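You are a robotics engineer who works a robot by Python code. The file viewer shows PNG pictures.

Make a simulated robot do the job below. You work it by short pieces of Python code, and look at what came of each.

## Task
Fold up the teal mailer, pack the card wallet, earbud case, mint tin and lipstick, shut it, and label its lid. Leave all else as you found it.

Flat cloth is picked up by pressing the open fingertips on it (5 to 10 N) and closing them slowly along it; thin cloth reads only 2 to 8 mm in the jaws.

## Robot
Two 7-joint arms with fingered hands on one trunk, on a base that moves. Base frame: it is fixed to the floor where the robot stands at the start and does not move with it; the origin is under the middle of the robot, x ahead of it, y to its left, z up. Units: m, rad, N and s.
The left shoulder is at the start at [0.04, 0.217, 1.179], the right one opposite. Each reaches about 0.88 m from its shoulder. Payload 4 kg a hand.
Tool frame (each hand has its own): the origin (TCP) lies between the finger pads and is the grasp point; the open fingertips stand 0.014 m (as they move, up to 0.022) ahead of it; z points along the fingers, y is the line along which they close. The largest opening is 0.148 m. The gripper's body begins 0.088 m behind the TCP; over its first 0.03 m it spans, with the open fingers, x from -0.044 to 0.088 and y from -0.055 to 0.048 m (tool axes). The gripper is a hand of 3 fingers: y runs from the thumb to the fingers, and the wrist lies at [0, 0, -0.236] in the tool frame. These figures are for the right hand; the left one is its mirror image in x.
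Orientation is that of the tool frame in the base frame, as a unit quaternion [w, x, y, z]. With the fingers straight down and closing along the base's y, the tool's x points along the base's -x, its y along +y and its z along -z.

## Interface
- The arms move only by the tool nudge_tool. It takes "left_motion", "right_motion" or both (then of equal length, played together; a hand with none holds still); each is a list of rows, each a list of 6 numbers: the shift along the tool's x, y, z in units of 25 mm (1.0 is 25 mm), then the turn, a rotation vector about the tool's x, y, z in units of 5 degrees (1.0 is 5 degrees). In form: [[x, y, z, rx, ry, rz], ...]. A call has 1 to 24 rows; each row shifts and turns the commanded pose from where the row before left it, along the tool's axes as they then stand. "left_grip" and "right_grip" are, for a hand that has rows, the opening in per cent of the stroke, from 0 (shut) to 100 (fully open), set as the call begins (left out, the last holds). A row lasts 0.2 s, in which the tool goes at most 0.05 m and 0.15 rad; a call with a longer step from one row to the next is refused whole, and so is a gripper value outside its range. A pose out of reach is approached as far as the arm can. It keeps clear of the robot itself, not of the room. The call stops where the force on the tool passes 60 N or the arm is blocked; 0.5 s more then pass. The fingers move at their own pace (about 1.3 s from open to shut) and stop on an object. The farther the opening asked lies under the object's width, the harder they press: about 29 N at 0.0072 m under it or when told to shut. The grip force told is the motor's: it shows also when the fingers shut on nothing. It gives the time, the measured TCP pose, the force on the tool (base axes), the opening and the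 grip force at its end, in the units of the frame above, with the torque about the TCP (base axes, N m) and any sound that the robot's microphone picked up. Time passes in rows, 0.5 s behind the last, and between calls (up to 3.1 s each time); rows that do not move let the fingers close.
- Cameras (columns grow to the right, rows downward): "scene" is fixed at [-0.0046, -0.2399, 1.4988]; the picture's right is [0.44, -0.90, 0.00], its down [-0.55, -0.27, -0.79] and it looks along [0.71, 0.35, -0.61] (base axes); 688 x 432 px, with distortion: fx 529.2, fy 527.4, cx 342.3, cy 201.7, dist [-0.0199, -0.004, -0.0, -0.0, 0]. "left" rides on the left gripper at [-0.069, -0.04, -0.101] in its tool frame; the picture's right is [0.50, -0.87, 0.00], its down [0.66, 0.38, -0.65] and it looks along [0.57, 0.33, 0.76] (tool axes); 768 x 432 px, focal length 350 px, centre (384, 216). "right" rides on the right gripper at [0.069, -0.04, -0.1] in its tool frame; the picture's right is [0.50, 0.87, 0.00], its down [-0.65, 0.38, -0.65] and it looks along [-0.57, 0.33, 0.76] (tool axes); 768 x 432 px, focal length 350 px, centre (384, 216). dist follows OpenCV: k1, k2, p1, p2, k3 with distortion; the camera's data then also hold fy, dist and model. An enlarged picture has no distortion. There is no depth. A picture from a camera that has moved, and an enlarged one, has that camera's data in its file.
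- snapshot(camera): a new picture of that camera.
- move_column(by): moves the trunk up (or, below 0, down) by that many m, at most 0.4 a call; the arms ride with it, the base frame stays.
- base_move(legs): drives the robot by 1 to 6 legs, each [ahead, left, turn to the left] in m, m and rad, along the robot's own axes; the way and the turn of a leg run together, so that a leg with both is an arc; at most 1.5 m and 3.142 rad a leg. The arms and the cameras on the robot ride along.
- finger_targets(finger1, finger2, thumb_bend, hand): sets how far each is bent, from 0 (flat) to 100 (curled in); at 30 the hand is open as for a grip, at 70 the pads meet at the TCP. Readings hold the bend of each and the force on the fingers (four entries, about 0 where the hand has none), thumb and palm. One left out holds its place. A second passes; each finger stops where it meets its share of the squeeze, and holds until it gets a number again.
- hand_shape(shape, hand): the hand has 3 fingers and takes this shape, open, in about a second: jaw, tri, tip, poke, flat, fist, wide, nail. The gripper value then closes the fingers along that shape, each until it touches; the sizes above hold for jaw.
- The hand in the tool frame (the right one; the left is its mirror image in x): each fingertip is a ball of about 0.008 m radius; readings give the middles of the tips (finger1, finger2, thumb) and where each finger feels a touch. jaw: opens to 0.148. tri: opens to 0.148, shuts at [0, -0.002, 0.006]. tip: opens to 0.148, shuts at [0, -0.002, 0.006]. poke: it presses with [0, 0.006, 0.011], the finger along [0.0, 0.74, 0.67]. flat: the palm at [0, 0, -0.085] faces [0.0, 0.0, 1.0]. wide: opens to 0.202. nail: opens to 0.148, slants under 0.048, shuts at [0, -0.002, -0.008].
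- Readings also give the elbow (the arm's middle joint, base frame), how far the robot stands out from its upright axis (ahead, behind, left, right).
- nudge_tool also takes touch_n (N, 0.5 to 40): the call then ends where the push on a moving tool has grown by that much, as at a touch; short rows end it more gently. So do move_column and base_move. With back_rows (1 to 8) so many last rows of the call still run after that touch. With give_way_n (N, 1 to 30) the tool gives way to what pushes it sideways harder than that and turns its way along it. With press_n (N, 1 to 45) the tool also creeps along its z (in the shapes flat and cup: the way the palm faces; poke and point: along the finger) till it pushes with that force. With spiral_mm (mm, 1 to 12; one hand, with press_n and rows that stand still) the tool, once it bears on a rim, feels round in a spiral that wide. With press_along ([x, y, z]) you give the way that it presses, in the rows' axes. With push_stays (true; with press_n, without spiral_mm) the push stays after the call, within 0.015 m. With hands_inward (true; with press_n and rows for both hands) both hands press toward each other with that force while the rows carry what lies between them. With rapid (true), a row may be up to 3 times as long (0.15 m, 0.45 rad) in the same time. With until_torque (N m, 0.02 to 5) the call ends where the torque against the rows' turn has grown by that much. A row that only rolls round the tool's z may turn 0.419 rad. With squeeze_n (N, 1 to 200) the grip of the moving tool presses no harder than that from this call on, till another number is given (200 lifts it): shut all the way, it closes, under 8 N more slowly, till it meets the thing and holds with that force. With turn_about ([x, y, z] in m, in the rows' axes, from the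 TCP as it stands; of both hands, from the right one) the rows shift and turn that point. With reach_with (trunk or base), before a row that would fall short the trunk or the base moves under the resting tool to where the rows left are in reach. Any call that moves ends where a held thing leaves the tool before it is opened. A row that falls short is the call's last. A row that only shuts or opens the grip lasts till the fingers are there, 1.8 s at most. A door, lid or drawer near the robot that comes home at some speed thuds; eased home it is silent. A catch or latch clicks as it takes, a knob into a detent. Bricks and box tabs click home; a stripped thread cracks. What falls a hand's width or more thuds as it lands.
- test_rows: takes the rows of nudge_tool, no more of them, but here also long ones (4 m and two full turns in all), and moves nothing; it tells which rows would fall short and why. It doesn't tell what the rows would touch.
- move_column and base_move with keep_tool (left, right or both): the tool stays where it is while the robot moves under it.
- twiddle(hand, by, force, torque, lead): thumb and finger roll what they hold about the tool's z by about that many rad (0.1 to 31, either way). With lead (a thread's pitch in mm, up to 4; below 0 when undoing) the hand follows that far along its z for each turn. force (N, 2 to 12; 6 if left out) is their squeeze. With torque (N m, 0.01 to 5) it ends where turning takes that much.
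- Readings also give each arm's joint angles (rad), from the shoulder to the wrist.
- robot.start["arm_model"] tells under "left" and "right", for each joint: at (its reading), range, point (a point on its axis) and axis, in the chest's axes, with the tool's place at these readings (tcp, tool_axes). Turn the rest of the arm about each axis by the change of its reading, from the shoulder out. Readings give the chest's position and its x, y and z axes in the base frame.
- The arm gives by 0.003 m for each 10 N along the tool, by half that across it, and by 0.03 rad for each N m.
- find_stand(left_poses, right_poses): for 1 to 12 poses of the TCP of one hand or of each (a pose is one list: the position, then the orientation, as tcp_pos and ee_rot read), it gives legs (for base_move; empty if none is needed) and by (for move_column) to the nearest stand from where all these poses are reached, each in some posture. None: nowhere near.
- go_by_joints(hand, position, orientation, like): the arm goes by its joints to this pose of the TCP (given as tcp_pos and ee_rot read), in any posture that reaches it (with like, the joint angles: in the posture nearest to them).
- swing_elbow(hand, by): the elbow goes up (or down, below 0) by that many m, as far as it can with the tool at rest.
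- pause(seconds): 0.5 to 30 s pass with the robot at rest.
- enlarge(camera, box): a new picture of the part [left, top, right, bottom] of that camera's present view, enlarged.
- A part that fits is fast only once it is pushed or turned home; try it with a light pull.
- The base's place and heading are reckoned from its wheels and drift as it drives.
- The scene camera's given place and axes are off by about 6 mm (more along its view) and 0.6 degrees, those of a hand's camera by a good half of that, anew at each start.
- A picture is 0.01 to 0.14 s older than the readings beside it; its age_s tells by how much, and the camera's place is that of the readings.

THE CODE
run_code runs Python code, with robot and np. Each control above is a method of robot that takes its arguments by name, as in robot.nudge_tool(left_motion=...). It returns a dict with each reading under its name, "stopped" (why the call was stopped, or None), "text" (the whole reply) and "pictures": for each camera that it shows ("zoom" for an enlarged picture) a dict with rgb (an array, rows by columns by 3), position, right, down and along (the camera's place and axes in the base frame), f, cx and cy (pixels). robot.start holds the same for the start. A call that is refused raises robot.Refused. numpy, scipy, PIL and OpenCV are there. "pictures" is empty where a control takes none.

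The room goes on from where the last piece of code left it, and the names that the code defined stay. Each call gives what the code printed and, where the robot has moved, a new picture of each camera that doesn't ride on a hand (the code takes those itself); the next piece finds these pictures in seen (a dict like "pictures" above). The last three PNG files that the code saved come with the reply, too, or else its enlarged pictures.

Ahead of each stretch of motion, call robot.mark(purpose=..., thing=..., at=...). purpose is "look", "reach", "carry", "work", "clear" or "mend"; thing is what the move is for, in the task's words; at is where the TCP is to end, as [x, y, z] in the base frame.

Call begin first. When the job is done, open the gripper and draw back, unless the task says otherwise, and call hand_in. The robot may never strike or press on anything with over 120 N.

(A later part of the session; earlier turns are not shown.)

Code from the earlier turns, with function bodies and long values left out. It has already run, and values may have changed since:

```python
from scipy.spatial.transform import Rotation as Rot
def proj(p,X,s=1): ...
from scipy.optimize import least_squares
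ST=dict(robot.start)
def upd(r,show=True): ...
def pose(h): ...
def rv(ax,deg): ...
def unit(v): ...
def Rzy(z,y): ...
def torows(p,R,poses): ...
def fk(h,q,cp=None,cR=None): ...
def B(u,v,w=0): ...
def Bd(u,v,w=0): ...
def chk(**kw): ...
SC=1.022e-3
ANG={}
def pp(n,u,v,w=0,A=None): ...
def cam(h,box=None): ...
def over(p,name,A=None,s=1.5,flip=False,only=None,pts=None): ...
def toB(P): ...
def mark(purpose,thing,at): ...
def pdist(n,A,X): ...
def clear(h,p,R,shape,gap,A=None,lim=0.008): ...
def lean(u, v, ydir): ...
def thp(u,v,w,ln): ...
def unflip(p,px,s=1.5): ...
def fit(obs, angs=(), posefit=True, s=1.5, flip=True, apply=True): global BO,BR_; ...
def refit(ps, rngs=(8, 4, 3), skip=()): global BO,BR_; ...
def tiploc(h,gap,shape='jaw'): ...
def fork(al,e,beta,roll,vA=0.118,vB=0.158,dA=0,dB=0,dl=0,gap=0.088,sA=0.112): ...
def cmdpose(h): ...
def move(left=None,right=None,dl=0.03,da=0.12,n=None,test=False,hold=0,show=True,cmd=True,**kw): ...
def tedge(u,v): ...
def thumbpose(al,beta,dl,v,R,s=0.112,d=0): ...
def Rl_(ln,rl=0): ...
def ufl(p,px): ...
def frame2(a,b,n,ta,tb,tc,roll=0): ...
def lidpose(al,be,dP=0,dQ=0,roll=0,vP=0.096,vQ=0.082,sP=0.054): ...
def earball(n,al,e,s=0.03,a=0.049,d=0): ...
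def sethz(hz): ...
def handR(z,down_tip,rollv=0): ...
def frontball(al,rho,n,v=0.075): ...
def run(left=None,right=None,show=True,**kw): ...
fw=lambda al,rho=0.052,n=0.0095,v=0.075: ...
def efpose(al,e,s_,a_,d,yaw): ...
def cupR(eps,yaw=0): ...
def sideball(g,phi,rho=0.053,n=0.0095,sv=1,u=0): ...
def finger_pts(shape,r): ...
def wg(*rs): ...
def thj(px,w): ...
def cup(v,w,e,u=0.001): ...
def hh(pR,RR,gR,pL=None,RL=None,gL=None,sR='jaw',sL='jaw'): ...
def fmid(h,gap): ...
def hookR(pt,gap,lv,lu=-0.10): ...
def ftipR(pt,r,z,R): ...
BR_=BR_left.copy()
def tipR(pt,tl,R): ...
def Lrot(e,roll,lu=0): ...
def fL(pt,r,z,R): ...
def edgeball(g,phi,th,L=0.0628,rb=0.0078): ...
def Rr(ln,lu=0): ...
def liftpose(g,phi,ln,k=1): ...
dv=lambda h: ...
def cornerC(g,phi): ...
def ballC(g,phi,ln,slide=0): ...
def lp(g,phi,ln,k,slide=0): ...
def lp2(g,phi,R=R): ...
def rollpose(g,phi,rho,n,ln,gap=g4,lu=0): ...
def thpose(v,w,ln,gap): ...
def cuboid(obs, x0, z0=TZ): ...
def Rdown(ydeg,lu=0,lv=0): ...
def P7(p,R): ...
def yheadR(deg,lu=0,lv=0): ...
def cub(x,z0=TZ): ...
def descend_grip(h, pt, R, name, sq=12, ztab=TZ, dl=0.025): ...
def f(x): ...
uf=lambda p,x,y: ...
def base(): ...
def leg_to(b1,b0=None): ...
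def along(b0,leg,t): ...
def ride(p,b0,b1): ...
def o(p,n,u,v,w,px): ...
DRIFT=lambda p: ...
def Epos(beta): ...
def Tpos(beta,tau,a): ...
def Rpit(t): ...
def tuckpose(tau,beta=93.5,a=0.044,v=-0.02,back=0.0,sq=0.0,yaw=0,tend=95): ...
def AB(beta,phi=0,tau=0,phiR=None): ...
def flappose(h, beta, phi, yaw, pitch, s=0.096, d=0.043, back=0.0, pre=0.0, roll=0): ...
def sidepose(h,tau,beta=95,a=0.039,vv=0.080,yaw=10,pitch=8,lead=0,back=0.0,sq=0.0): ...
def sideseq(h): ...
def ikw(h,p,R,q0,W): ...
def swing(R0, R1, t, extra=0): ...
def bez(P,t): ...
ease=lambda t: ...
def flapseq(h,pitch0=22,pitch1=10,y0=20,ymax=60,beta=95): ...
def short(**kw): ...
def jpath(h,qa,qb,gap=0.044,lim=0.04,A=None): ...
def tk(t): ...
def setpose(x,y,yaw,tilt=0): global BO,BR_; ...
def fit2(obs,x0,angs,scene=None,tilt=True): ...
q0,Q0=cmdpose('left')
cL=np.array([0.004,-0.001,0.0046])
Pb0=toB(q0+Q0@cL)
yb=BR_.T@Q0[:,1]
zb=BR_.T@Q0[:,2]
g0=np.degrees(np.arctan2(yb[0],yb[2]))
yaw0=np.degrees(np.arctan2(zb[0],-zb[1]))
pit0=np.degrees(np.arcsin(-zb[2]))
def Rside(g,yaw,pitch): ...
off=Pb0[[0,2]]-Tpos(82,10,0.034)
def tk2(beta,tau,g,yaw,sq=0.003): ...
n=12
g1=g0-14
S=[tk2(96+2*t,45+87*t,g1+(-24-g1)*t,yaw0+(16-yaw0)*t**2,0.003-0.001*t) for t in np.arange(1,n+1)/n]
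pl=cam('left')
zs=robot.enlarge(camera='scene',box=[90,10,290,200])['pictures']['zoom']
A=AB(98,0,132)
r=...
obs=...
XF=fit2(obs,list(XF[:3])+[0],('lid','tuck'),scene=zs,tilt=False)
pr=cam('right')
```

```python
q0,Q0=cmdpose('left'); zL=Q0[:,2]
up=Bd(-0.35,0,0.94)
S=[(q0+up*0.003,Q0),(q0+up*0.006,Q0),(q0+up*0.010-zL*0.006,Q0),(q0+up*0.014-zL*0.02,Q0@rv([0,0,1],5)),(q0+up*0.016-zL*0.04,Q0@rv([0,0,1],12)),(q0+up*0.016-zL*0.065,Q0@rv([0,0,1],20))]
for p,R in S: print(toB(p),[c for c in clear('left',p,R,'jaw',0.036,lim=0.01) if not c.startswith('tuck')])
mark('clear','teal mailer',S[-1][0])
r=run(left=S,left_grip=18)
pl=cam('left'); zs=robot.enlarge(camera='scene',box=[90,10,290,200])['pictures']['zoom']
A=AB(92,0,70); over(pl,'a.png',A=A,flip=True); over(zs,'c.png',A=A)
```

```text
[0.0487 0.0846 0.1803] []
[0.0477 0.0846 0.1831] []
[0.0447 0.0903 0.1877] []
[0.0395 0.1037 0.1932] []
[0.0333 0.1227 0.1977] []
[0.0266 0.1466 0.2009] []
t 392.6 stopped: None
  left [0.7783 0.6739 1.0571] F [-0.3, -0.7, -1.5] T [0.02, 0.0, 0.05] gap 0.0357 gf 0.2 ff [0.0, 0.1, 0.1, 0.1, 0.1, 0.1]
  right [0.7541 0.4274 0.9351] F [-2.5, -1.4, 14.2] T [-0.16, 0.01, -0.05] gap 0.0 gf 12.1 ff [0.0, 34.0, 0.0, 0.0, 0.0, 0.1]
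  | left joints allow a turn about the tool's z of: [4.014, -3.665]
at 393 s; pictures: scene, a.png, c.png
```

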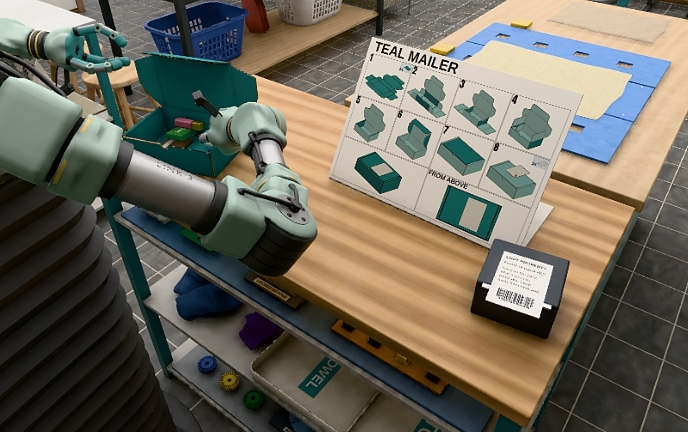

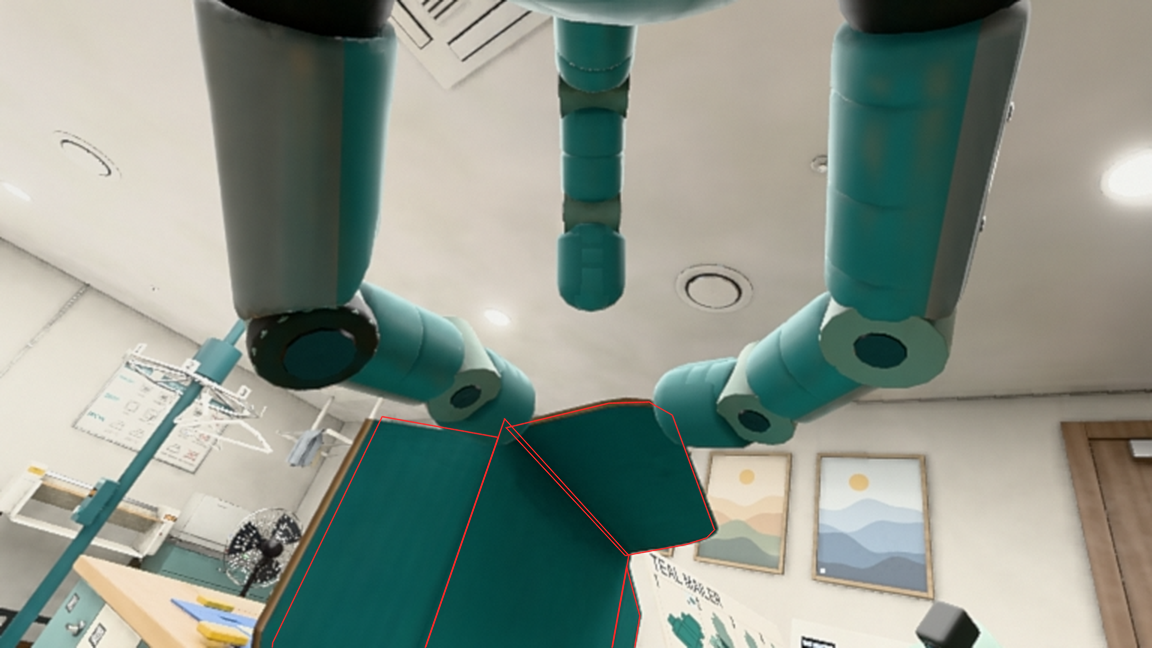

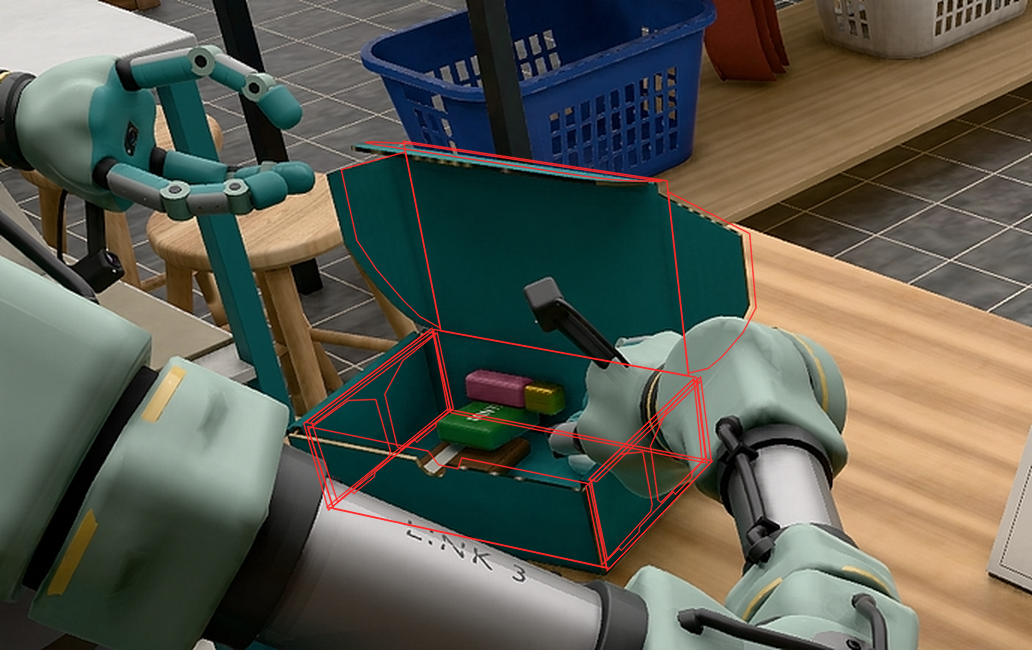

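```python
BETA=92; ANG.update(AB(BETA,0,70))
SP,DP=0.094,0.039
def flapseq(h,pitch0=22,pitch1=10,y0=22,ymax=60,beta=92):
    k=dict(s=SP,d=DP)
    S=[flappose(h,beta,0,y0,pitch0,**k)]
    for phi in (10,20,30,40,70,95): S.append(flappose(h,beta,phi,min(y0+phi,ymax),pitch0,**k))
    for b in (80,65,52,42): S.append(flappose(h,b,93,ymax,pitch0+(pitch1-pitch0)*(beta-b)/(beta-42),**k))
    return S
p0,R0=cmdpose('right'); q0,Q0=cmdpose('left')
preR=flappose('right',BETA,0,22,22,s=SP,d=DP,back=0.04); preL=flappose('left',BETA,0,22,22,s=SP,d=DP,back=0.04)
n=13
PR=[(bez([p0,p0+[0,0,0.05],B(0.0,-0.19,0.17),B(0.05,-0.205,0.185),preR[0]],t),swing(R0,preR[1],t)) for t in np.arange(1,n+1)/n]
PL=[(bez([q0,B(0.02,0.2,0.2),B(0.05,0.21,0.185),preL[0]],t),swing(Q0,preL[1],t)) for t in np.arange(1,n+1)/n]; print(swing.ro,swing.an)
for i,((p,R),(q,Q)) in enumerate(zip(PR,PL)):
    c=clear('right',p,R,'jaw',min(0.044,i*0.02),lim=0.008); d=clear('left',q,Q,'jaw',0.044,lim=0.008)
    if c or d: print(i,toB(p),c,toB(q),d)
SR,SL=flapseq('right'),flapseq('left')
print(short(right_motion=torows(p0,R0,PR+SR),left_motion=torows(q0,Q0,PL+SL)))
st=[(92,0),(92,10),(92,20),(92,30),(92,40),(92,70),(92,95),(80,93),(65,93),(52,93),(42,93)]
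for (b,phi),(p,R),(q,Q) in zip(st,SR,SL):
    print(b,phi,toB(p),[c for c in clear('right',p,R,'jaw',0.003,A=AB(b,phi,70),lim=0.014) if not c.startswith('dR')])
q=np.array(ST['left_joint angles'])
for p,R in PL[3::3]+SL:
    q,e=ikw('left',p,R,q,[0.001]*7); print(q.round(2),round(e,4),'E',toB(fk('left',q)[2][3]).round(2))
```

```text
-128.78373666586538 14.883400958571398
0 [-0.0256 -0.0977  0.0883] ['oR/f2.tip 6', 'sR/f2.tip 5', 'iR/f2.tip 6'] [0.0254 0.1576 0.2013] []
ok
92 0 [ 0.0734 -0.1415  0.1606] []
92 10 [ 0.0657 -0.1408  0.1609] []
92 20 [ 0.0582 -0.1388  0.1611] []
92 30 [ 0.0512 -0.1355  0.1613] []
92 40 [ 0.045  -0.1312  0.1615] []
92 70 [ 0.0333 -0.1147  0.1615] []
92 95 [ 0.031  -0.098   0.1613] []
80 93 [ 0.0118 -0.0994  0.1516] []
65 93 [-0.0086 -0.0994  0.1342] []
52 93 [-0.0222 -0.0995  0.1153] ['tuck/th.mid 13']
42 93 [-0.0295 -0.0995  0.099 ] ['tuck/th.prox0 6', 'efR/f2.mid0 13', 'oR/f2.mid0 8', 'sR/f2.mid0 8', 'iR/f2.tip 12']
[ 0.47  1.05 -0.59  1.81 -1.11  0.72  1.73] 0.0 E [-0.27  0.56  0.25]
[ 0.56  1.11 -0.71  1.79 -1.08  0.68  2.25] 0.0 E [-0.27  0.57  0.27]
[ 0.69  1.12 -0.87  1.77 -1.1   0.63  2.84] 0.0 E [-0.25  0.57  0.28]
[ 1.37  1.15 -1.77  1.78 -0.39  0.33  2.97] 0.0 E [-0.21  0.56  0.37]
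[ 1.34  1.04 -1.77  1.73 -0.36  0.27  2.97] 0.0 E [-0.18  0.53  0.35]
[ 1.35  1.07 -1.82  1.91 -0.12 -0.1   2.97] 0.0 E [-0.19  0.54  0.36]
[ 1.23  1.07 -1.69  2.06  0.08 -0.47  2.97] 0.0 E [-0.2   0.54  0.34]
[ 0.99  1.02 -1.42  2.18  0.23 -0.85  2.97] 0.0 E [-0.2   0.53  0.29]
[ 0.77  0.92 -1.16  2.25  0.33 -1.16  2.97] 0.0 E [-0.21  0.51  0.24]
[ 0.58  0.79 -0.91  2.28  0.4  -1.26  2.97] 0.0 E [-0.23  0.49  0.19]
[ 0.46  0.65 -0.74  2.27  0.46 -1.32  2.97] 0.0 E [-0.25  0.45  0.15]
[ 0.37  0.66 -0.75  2.3   0.3  -1.25  2.96] 0.0 E [-0.27  0.46  0.14]
[ 0.26  0.66 -0.77  2.31  0.09 -1.13  2.96] 0.0 E [-0.3   0.46  0.12]
[ 0.16  0.64 -0.76  2.27 -0.11 -0.99  2.95] 0.0 E [-0.33  0.46  0.11]
[ 0.09  0.62 -0.75  2.22 -0.28 -0.87  2.97] 0.0 E [-0.35  0.46  0.1 ]
at 393 s; pictures: scene
```

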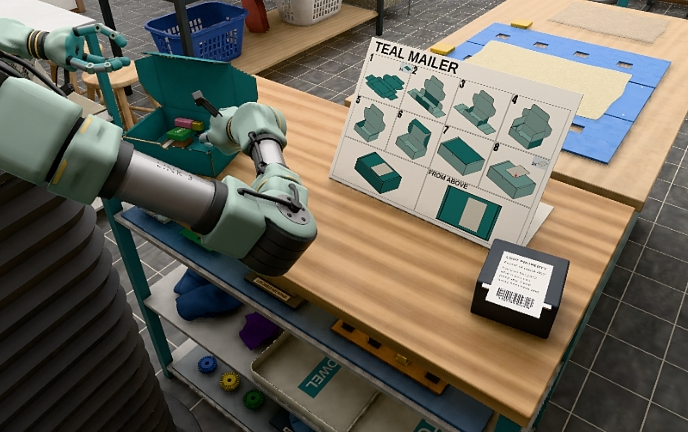

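```python
n=17
PR=[(bez([p0,p0+[0,0,0.05],B(0.0,-0.19,0.17),B(0.05,-0.205,0.185),preR[0]],min(1,t*1.15)),swing(R0,preR[1],min(1,t*1.15))) for t in np.arange(1,n+1)/n]
PL=[(bez([q0,B(0.02,0.2,0.2),B(0.05,0.21,0.185),preL[0]],t),swing(Q0,preL[1],t)) for t in np.arange(1,n+1)/n]
mark('reach','teal mailer',SR[0][0])
r=run(right=PR,left=PL,left_grip=22,right_grip=30)
print(ST['right_joint angles'],ST['left_joint angles'],np.degrees(Rot.from_matrix(pose('left')[1].T@preL[1]).as_rotvec()),toB(pose('left')[0])-toB(preL[0]))
pl=cam('left'); pr=cam('right'); over(pl,'a.png',flip=True); over(pr,'b.png',flip=True)
print(short(right_motion=torows(*cmdpose('right'),SR),left_motion=torows(*cmdpose('left'),SL)))
```

```text
t 397.5 stopped: None
  left [0.8086 0.7085 1.0289] F [-0.7, -0.3, 0.5] T [-0.01, -0.02, 0.0] gap 0.043 gf 0.0 ff [0.0, 0.0, 0.0, 0.0, 0.1, 0.0]
  right [0.8511 0.3594 1.0295] F [-0.7, 0.2, 0.5] T [0.01, -0.02, -0.01] gap 0.0446 gf 0.2 ff [0.0, 0.0, 0.0, 0.0, 0.0, 0.0]
  | left joints allow a turn about the tool's z of: [6.283, -1.222]
  | right joints allow a turn about the tool's z of: [2.618, -4.014]
[0.976, 0.59, -0.782, 1.134, 2.442, -1.417, 0.616] [1.365, 1.166, -1.759, 1.819, -0.449, 0.309, 3.033] [0.0201 0.1101 0.1007] [ 0.0006  0.0009 -0.0012]
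ok
at 398 s; pictures: scene, a.png, b.png
```

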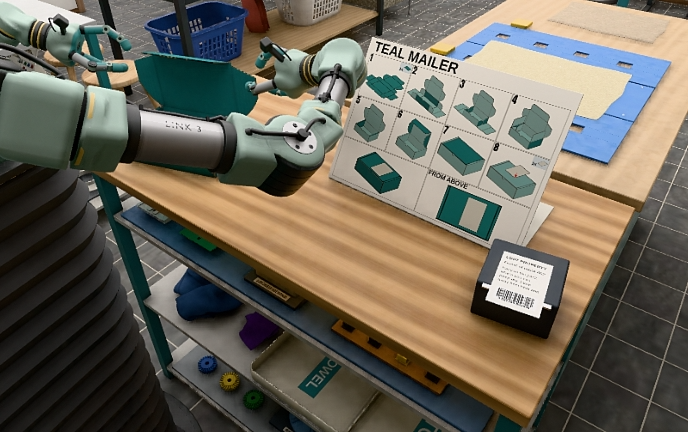

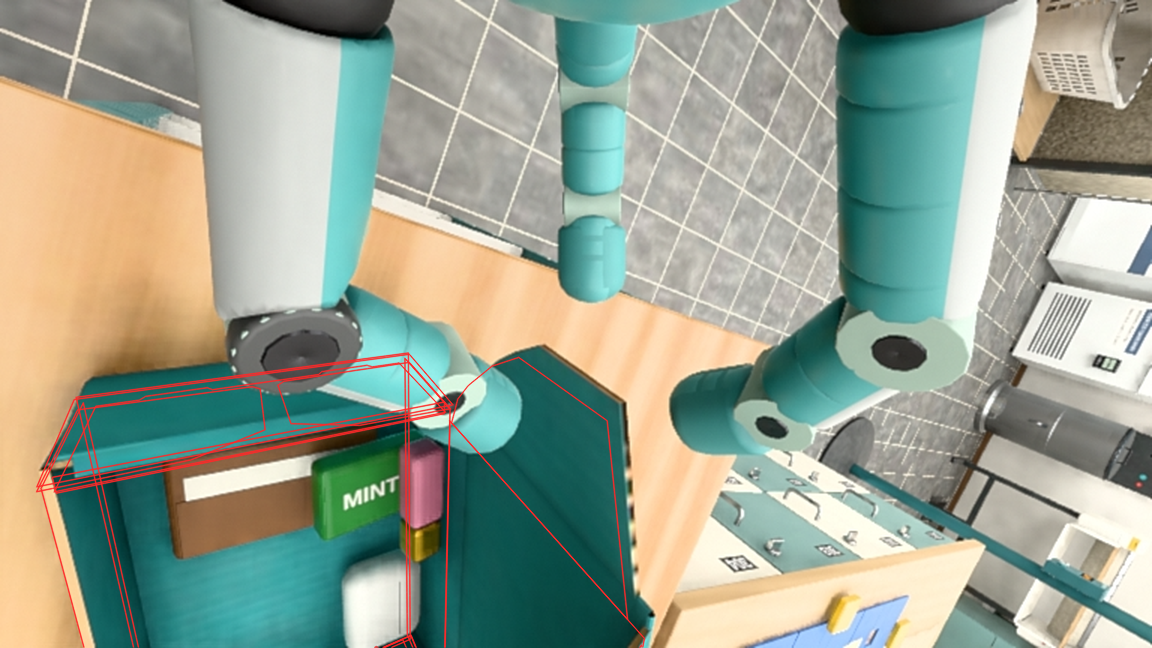

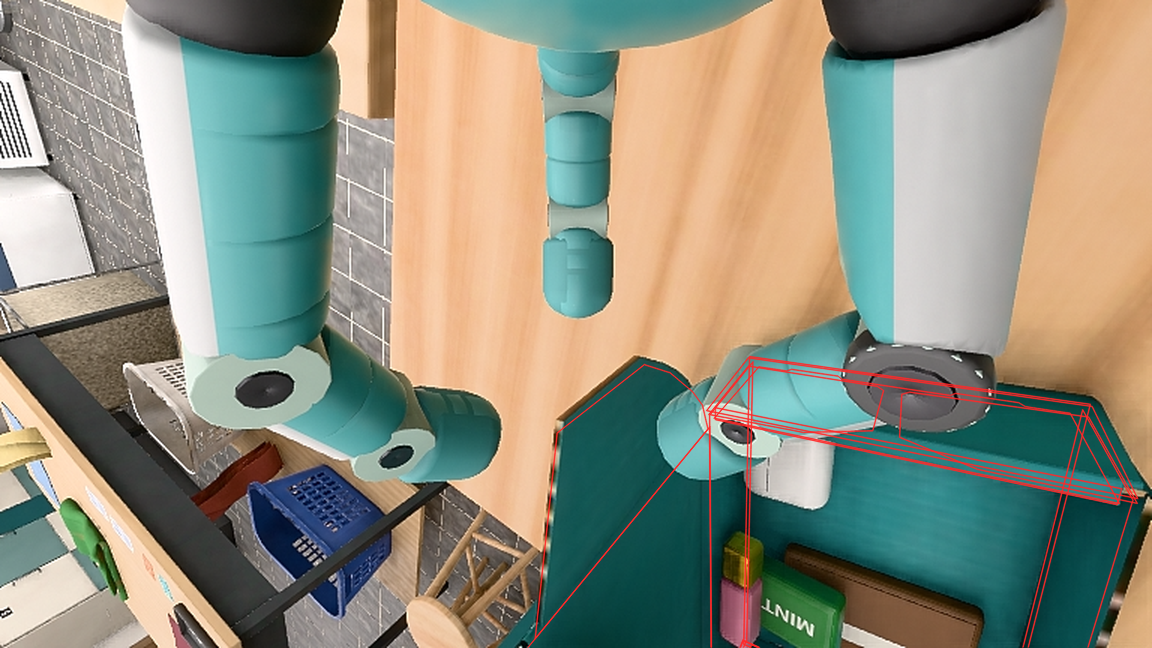

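```python
OFF={'left':np.zeros(3),'right':np.zeros(3)}
def fit3(oL,oR,angs,x0,off=True):
    def f(x):
        A=dict(zip(angs,x[6:])); out=[]; setpose(x[0],x[1],x[2],0)
        for obs,d in((oL,np.zeros(3)),(oR,x[3:6] if off else OFF['right'])):
            for p,n,uv,px in obs: out+=list(proj(p,pp(n,uv[0]*SC,uv[1]*SC,uv[2]/1000,A)+d,1.5)[0]-unflip(p,px))
        return np.r_[out,x[3:5]*200,x[5]*800,(x[2]-x0[2])*0.5,[(A[a]-ANG.get(a,0))*0.1 for a in angs]]
    r=least_squares(f,np.r_[x0,0,0,0,[ANG.get(a,0) for a in angs]],x_scale=[.01,.01,1,.01,.01,.01]+[5]*len(angs)); f(r.x)
    ANG.update({a:float(v) for a,v in zip(angs,r.x[6:])})
    if off: OFF['right']=r.x[3:6].copy()
    print(r.x[:6].round(4),dict(zip(angs,r.x[6:].round(1))),'beta',round(180-ANG['back']-ANG['lid'],1),r.fun[:2*(len(oL)+len(oR))].round(0)); return r.x
oL_=[o(pl,'dL',0.1932,0.1523,-0.0015,(545,346)),o(pl,'dL',0.2432,0.1523,-0.0015,(624,402)),o(pl,'oL',-0.07,0.1068,-0.003,(88,380)),o(pl,'oL',-0.07,0.1727,-0.003,(46,465)),o(pl,'lid',0.2698,0.0971,-0.0015,(651,613))]
oR_=[o(pr,'dR',0.1932,-0.1523,-0.0015,(637,357)),o(pr,'dR',0.2432,-0.1523,-0.0015,(557,421)),o(pr,'oR',-0.07,-0.1068,-0.003,(1094,395)),o(pr,'oR',-0.07,-0.1727,-0.003,(1143,490))]
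XF=fit3(oL_,oR_,('lid','dL','dR'),XF[:3])
def overR(p,name,**k):
    p=dict(p); p['position']=np.array(p['position'])-OFF['right']; over(p,name,flip=True,**k)
over(pl,'a.png',flip=True); overR(pr,'b.png')
```

```text
[ 0.7725  0.5312  6.3533 -0.0036 -0.0063 -0.0018] {'lid': np.float64(0.3), 'dL': np.float64(-3.9), 'dR': np.float64(-3.8)} beta 90.7 [ 5.  4. -4.  0.  4.  0. -3.  4. -3. -8. -2. -1.  2. -3. -2. -1.  1.  5.]
at 398 s; pictures: a.png, b.png
```

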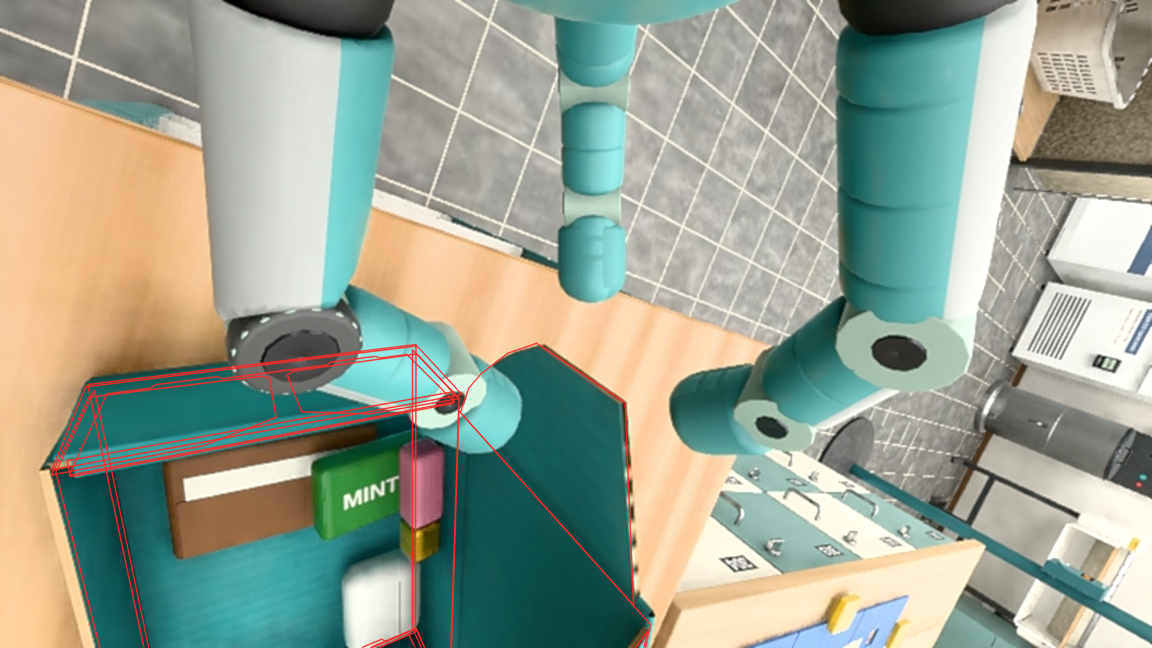

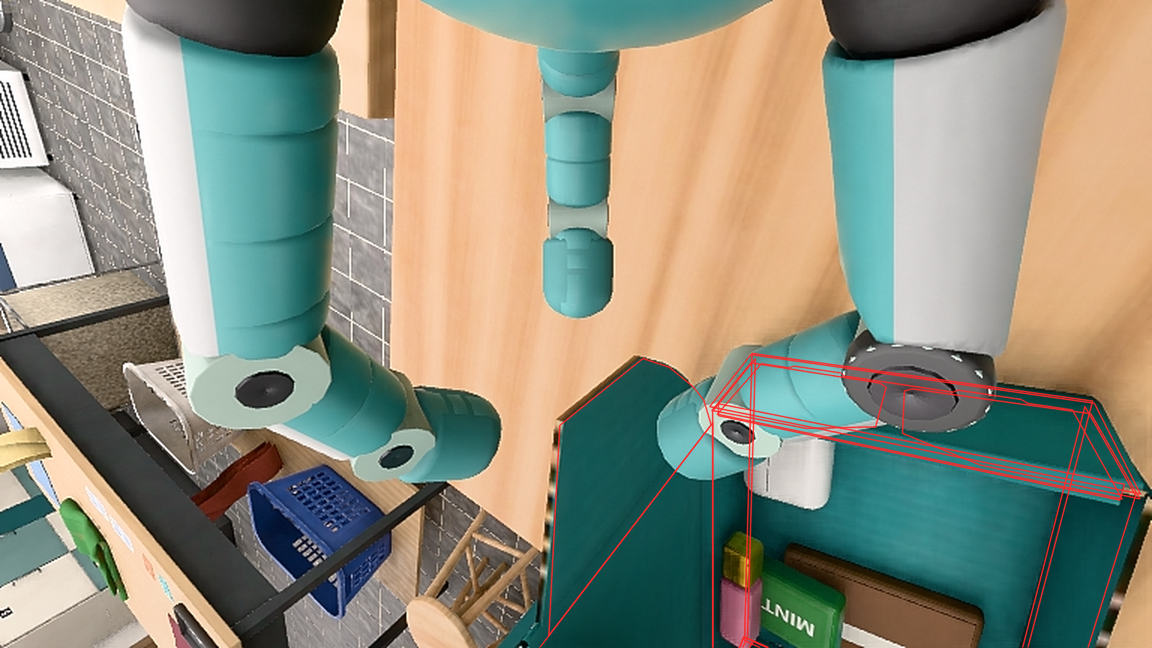

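```python
BETA=91
def fp(h,beta,phi,yaw,pitch,**k):
    p,R=flappose(h,beta,phi,yaw,pitch,s=SP,d=DP,**k); return (p+OFF[h],R)
mark('reach','teal mailer',fp('right',BETA,0,22,22)[0])
r=move(left=[fp('left',BETA,-2,22,22,back=0.02),fp('left',BETA,-2,22,22)],right=[fp('right',BETA,-2,22,22,back=0.02),fp('right',BETA,-2,22,22)],dl=0.012,show=False); print(r['stopped'],ST['left_contact_force'],ST['right_contact_force'])
pl=cam('left'); pr=cam('right'); over(pl,'a.png',flip=True); overR(pr,'b.png')
def foldseq(h,phis,ymax=62): return [fp(h,BETA,f,min(22+f,ymax-2+2*f/95),22) for f in phis]
PH=[5,10,15,20,25,30,35,40,47,54,61,68,75,82,89,96]
print(short(right_motion=torows(*cmdpose('right'),foldseq('right',PH)),left_motion=torows(*cmdpose('left'),foldseq('left',PH))),ST['left_joint angles'],ST['right_joint angles'])
```

```text
None [-0.4, 0.7, -0.3] [-0.4, 0.3, 0.0]
ok [1.367, 1.058, -1.801, 1.745, -0.281, 0.258, 2.869] [0.948, 0.527, -0.784, 1.143, 2.354, -1.333, 0.565]
at 399 s; pictures: scene, a.png, b.png
```

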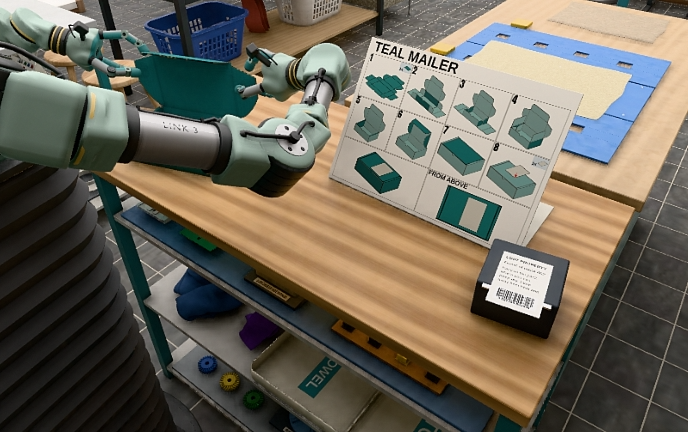

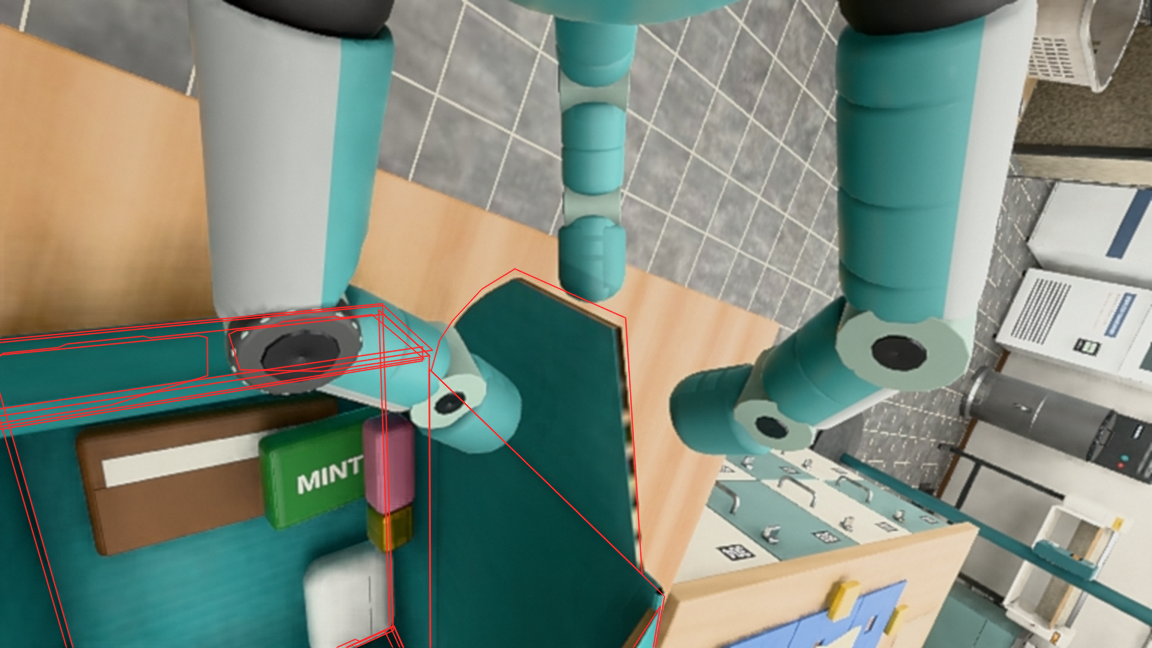

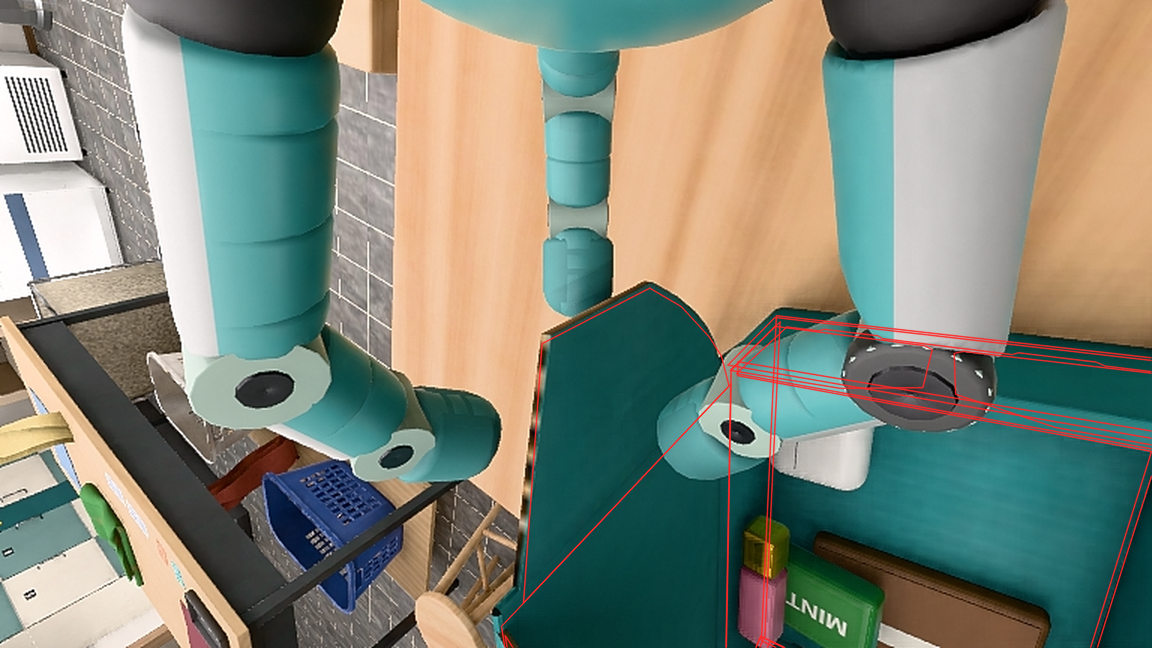

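```python
r=run(left=[cmdpose('left')]*8,right=[cmdpose('right')]*8,left_grip=0,right_grip=0,squeeze_n=14)
print(ST['left_fingertips'],r.get('left_touch')); print(ST['right_fingertips'],r.get('right_touch'))
pl=cam('left'); pr=cam('right'); over(pl,'a.png',flip=True); overR(pr,'b.png')
```

```text
t 401.9 stopped: None
  left [0.8307 0.6785 1.0144] F [0.4, -2.3, 0.5] T [0.01, 0.04, -0.02] gap 0.001 gf 14.2 ff [14.4, 12.9, 0.1, 0.1, 14.8, 0.0]
  right [0.8574 0.3925 1.0136] F [-0.9, 3.1, -0.3] T [-0.01, 0.04, 0.05] gap 0.0013 gf 13.8 ff [13.1, 13.1, 0.1, 0.0, 15.0, 0.0]
  | left joints allow a turn about the tool's z of: [6.283, -1.222]
  | right joints allow a turn about the tool's z of: [2.793, -3.84]
[[-0.0047, 0.0054, 0.0059], [0.006, 0.0046, 0.0063], [0.0004, -0.0099, 0.0063]] [[-0.0038, 0.0025, 0.0052], [0.0023, 0.0022, 0.0045], [-0.0002, -0.0048, 0.0066]]
[[0.0059, 0.0053, 0.0052], [-0.006, 0.0057, 0.0052], [-0.0004, -0.0101, 0.0064]] [[0.0032, 0.0018, 0.0052], [-0.0027, 0.0018, 0.0057], [0.0002, -0.0041, 0.0067]]
at 402 s; pictures: scene, a.png, b.png
```

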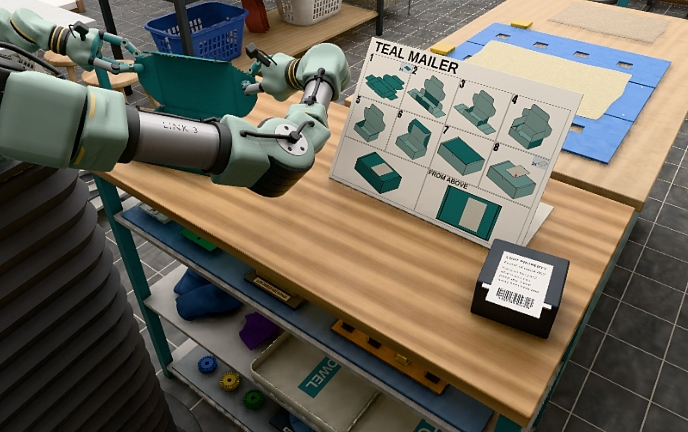

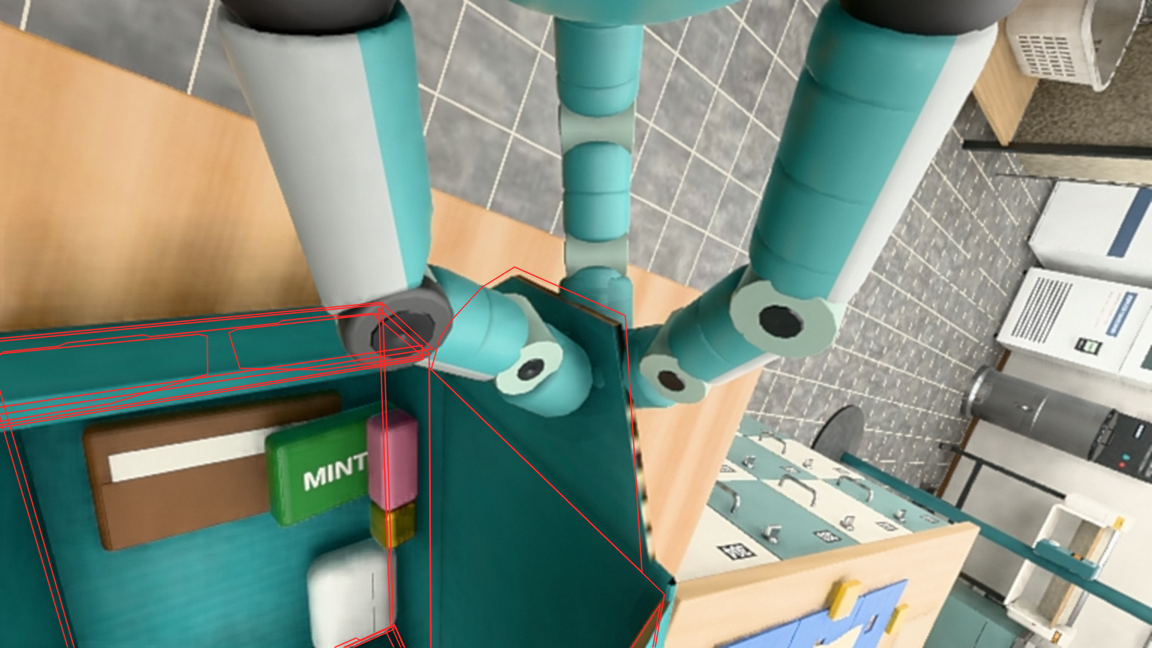

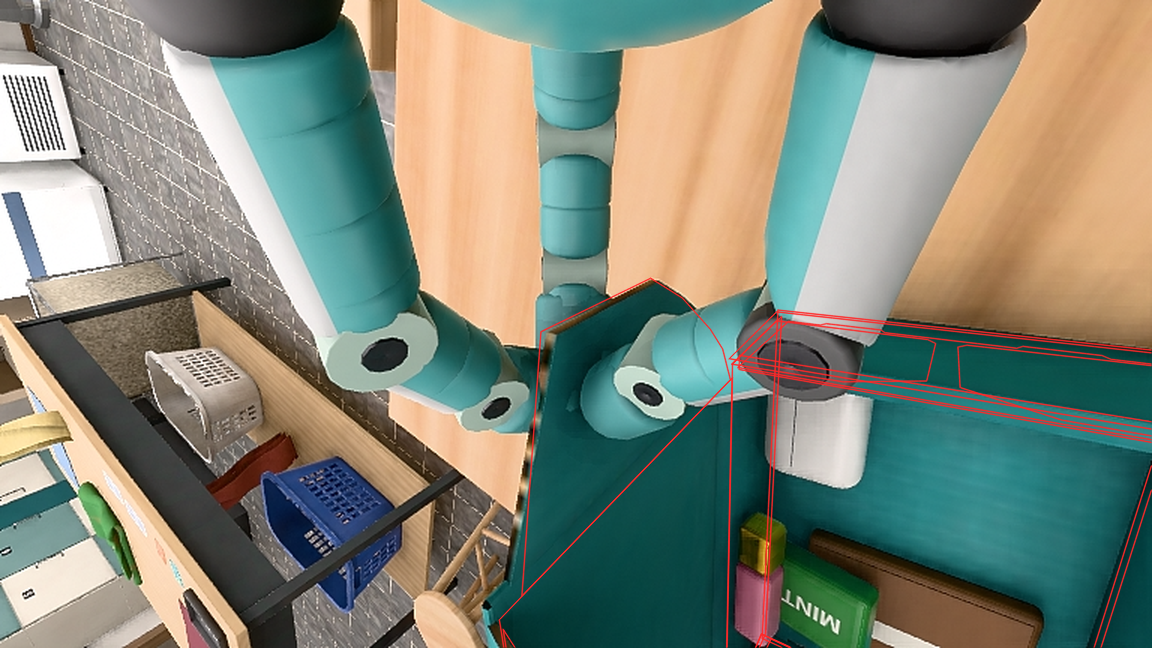

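```python
mark('work','teal mailer',foldseq('right',[96])[0][0])
PH1=[5,10,15,20,25,30,35,40,47]
r=run(left=foldseq('left',PH1),right=foldseq('right',PH1))
print(ST['left_fingertips'],ST['right_fingertips'],ST['left_joint angles'],ST['right_joint angles'])
for h in('left','right'): print(toB(pose(h)[0])-toB(foldseq(h,[47])[0][0]),np.degrees(Rot.from_matrix(pose(h)[1].T@foldseq(h,[47])[0][1]).as_rotvec()))
A=AB(BETA,47,70); pl=cam('left'); pr=cam('right'); over(pl,'a.png',A=A,flip=True); overR(pr,'b.png',A=A)
```

```text
t 404.3 stopped: None
  left [0.798  0.6611 1.0154] F [-0.4, 1.4, -0.3] T [0.02, 0.05, -0.01] gap 0.0006 gf 13.9 ff [0.0, 0.0, 0.0, 0.0, 14.3, 0.0]
  right [0.8229 0.3993 1.0138] F [0.7, -2.9, -0.2] T [-0.02, 0.0, 0.08] gap 0.0015 gf 14.0 ff [0.1, 16.7, 0.0, 0.0, 15.0, 0.0]
  | left joints allow a turn about the tool's z of: [6.283, -1.396]
  | right joints allow a turn about the tool's z of: [1.571, -6.283]
[[-0.0047, 0.0054, 0.0059], [0.0059, 0.0059, 0.0059], [-0.0004, -0.0092, 0.0057]] [[0.0059, 0.0053, 0.0052], [-0.005, 0.0054, 0.0063], [-0.0002, -0.0087, 0.0053]] [0.754, 0.911, -1.145, 2.281, 0.339, -1.223, 3.012] [0.618, 0.642, -0.728, 1.951, 0.937, -0.867, 1.929]
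[-0.0001 -0.0016 -0.0002] [ 0.1874 -0.2045 -0.132 ]
[-0.    -0.003 -0.   ] [-0.1621  0.001   0.2118]
at 404 s; pictures: scene, a.png, b.png
```

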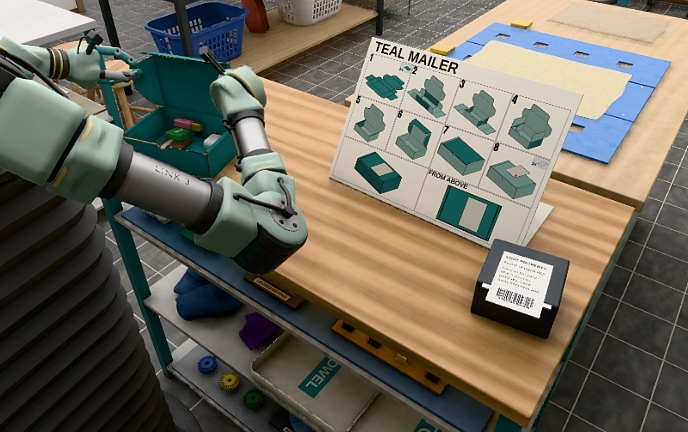

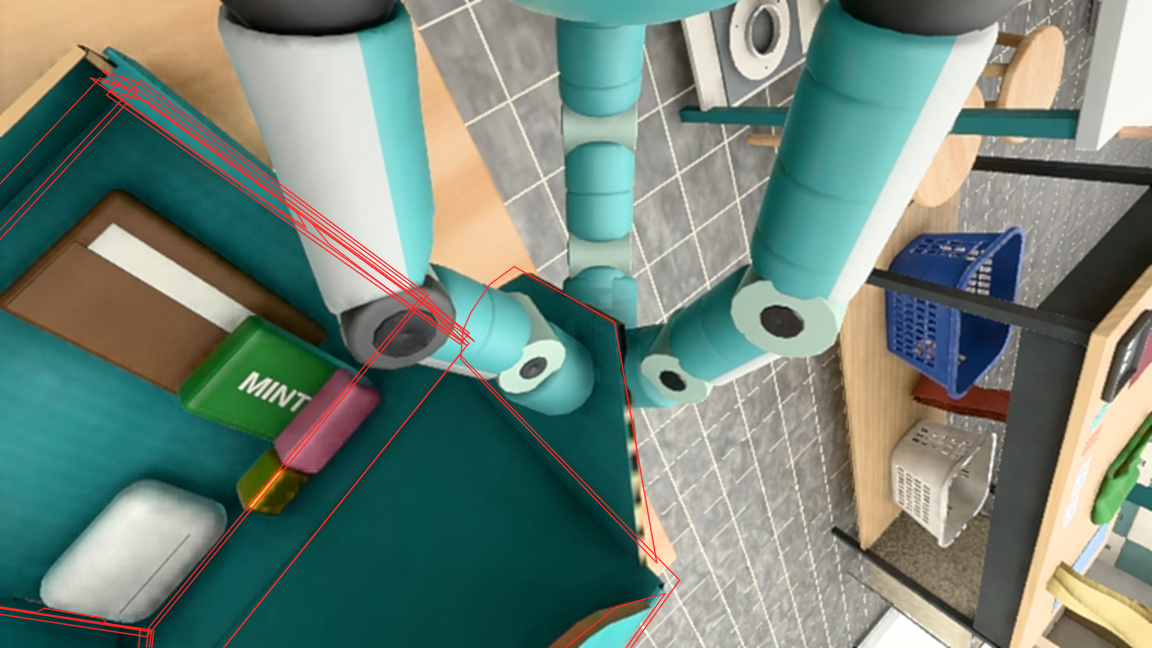

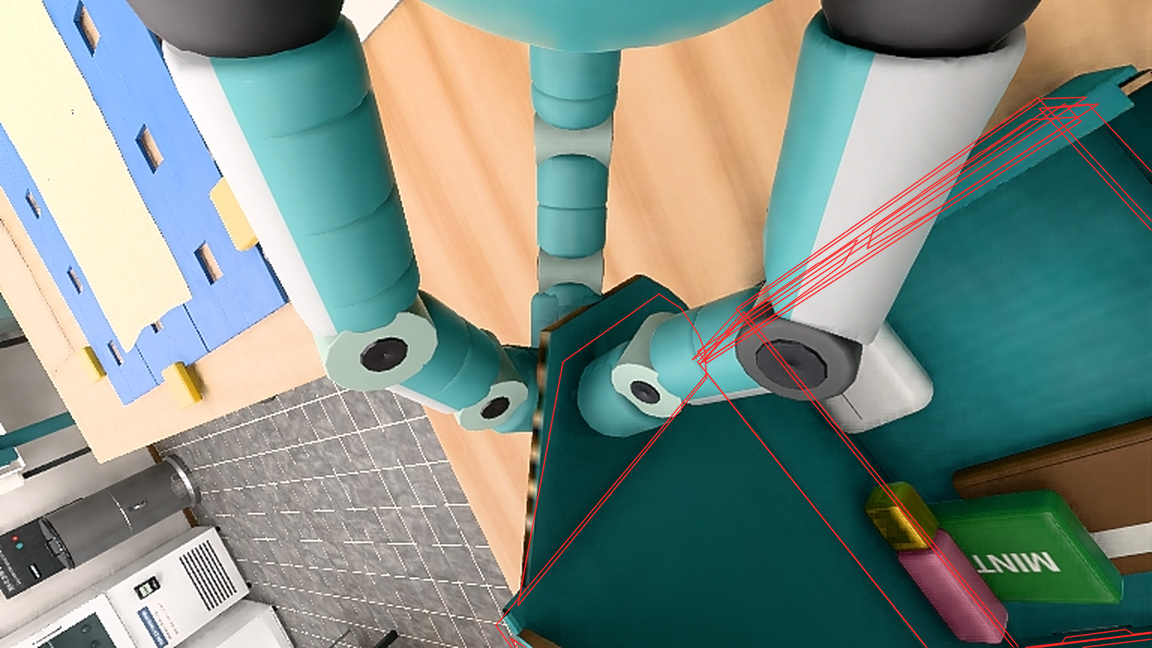

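```python
PH2=[54,61,68,75,82,89,96]
print(short(right_motion=torows(*cmdpose('right'),foldseq('right',PH2)),left_motion=torows(*cmdpose('left'),foldseq('left',PH2))))
r=run(left=foldseq('left',PH2),right=foldseq('right',PH2))
print(ST['left_fingertips'],ST['right_fingertips'],ST['left_joint angles'],ST['right_joint angles'])
for h in('left','right'): print(toB(pose(h)[0])-toB(foldseq(h,[96])[0][0]),np.degrees(Rot.from_matrix(pose(h)[1].T@foldseq(h,[96])[0][1]).as_rotvec()))
A=AB(BETA,96,70); pl=cam('left'); pr=cam('right'); over(pl,'a.png',A=A,flip=True); overR(pr,'b.png',A=A)
zs=robot.enlarge(camera='scene',box=[90,10,290,200])['pictures']['zoom']; over(zs,'c.png',A=A)
```

```text
ok
t 406.3 stopped: None
  left [0.7924 0.6342 1.0172] F [-0.3, 8.6, -0.8] T [0.14, -0.04, 0.3] gap 0.0016 gf 13.6 ff [24.3, 0.1, 0.1, 0.1, 15.2, 0.0]
  right [0.8089 0.4264 1.014 ] F [0.4, -8.3, 1.0] T [-0.09, -0.03, -0.28] gap 0.0018 gf 14.0 ff [20.7, 22.0, 0.1, 0.0, 13.8, 0.0]
  | left joints allow a turn about the tool's z of: [6.283, -0.873]
  | right joints allow a turn about the tool's z of: [1.222, -6.283]
[[-0.0047, 0.0054, 0.0059], [0.0051, 0.0059, 0.0049], [0.0, -0.0109, 0.0071]] [[0.0056, 0.0067, 0.0048], [-0.0046, 0.0056, 0.0055], [-0.0008, -0.01, 0.0066]] [0.456, 0.649, -0.74, 2.3, 0.44, -1.389, 3.011] [0.52, 0.508, -0.62, 2.03, 0.852, -1.051, 2.309]
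[0.0019 0.0029 0.002 ] [ 0.5741  0.0948 -0.2875]
[-0.0004 -0.0051  0.0006] [ 1.1417 -0.3068  0.108 ]
at 406 s; pictures: scene, a.png, b.png, c.png
```

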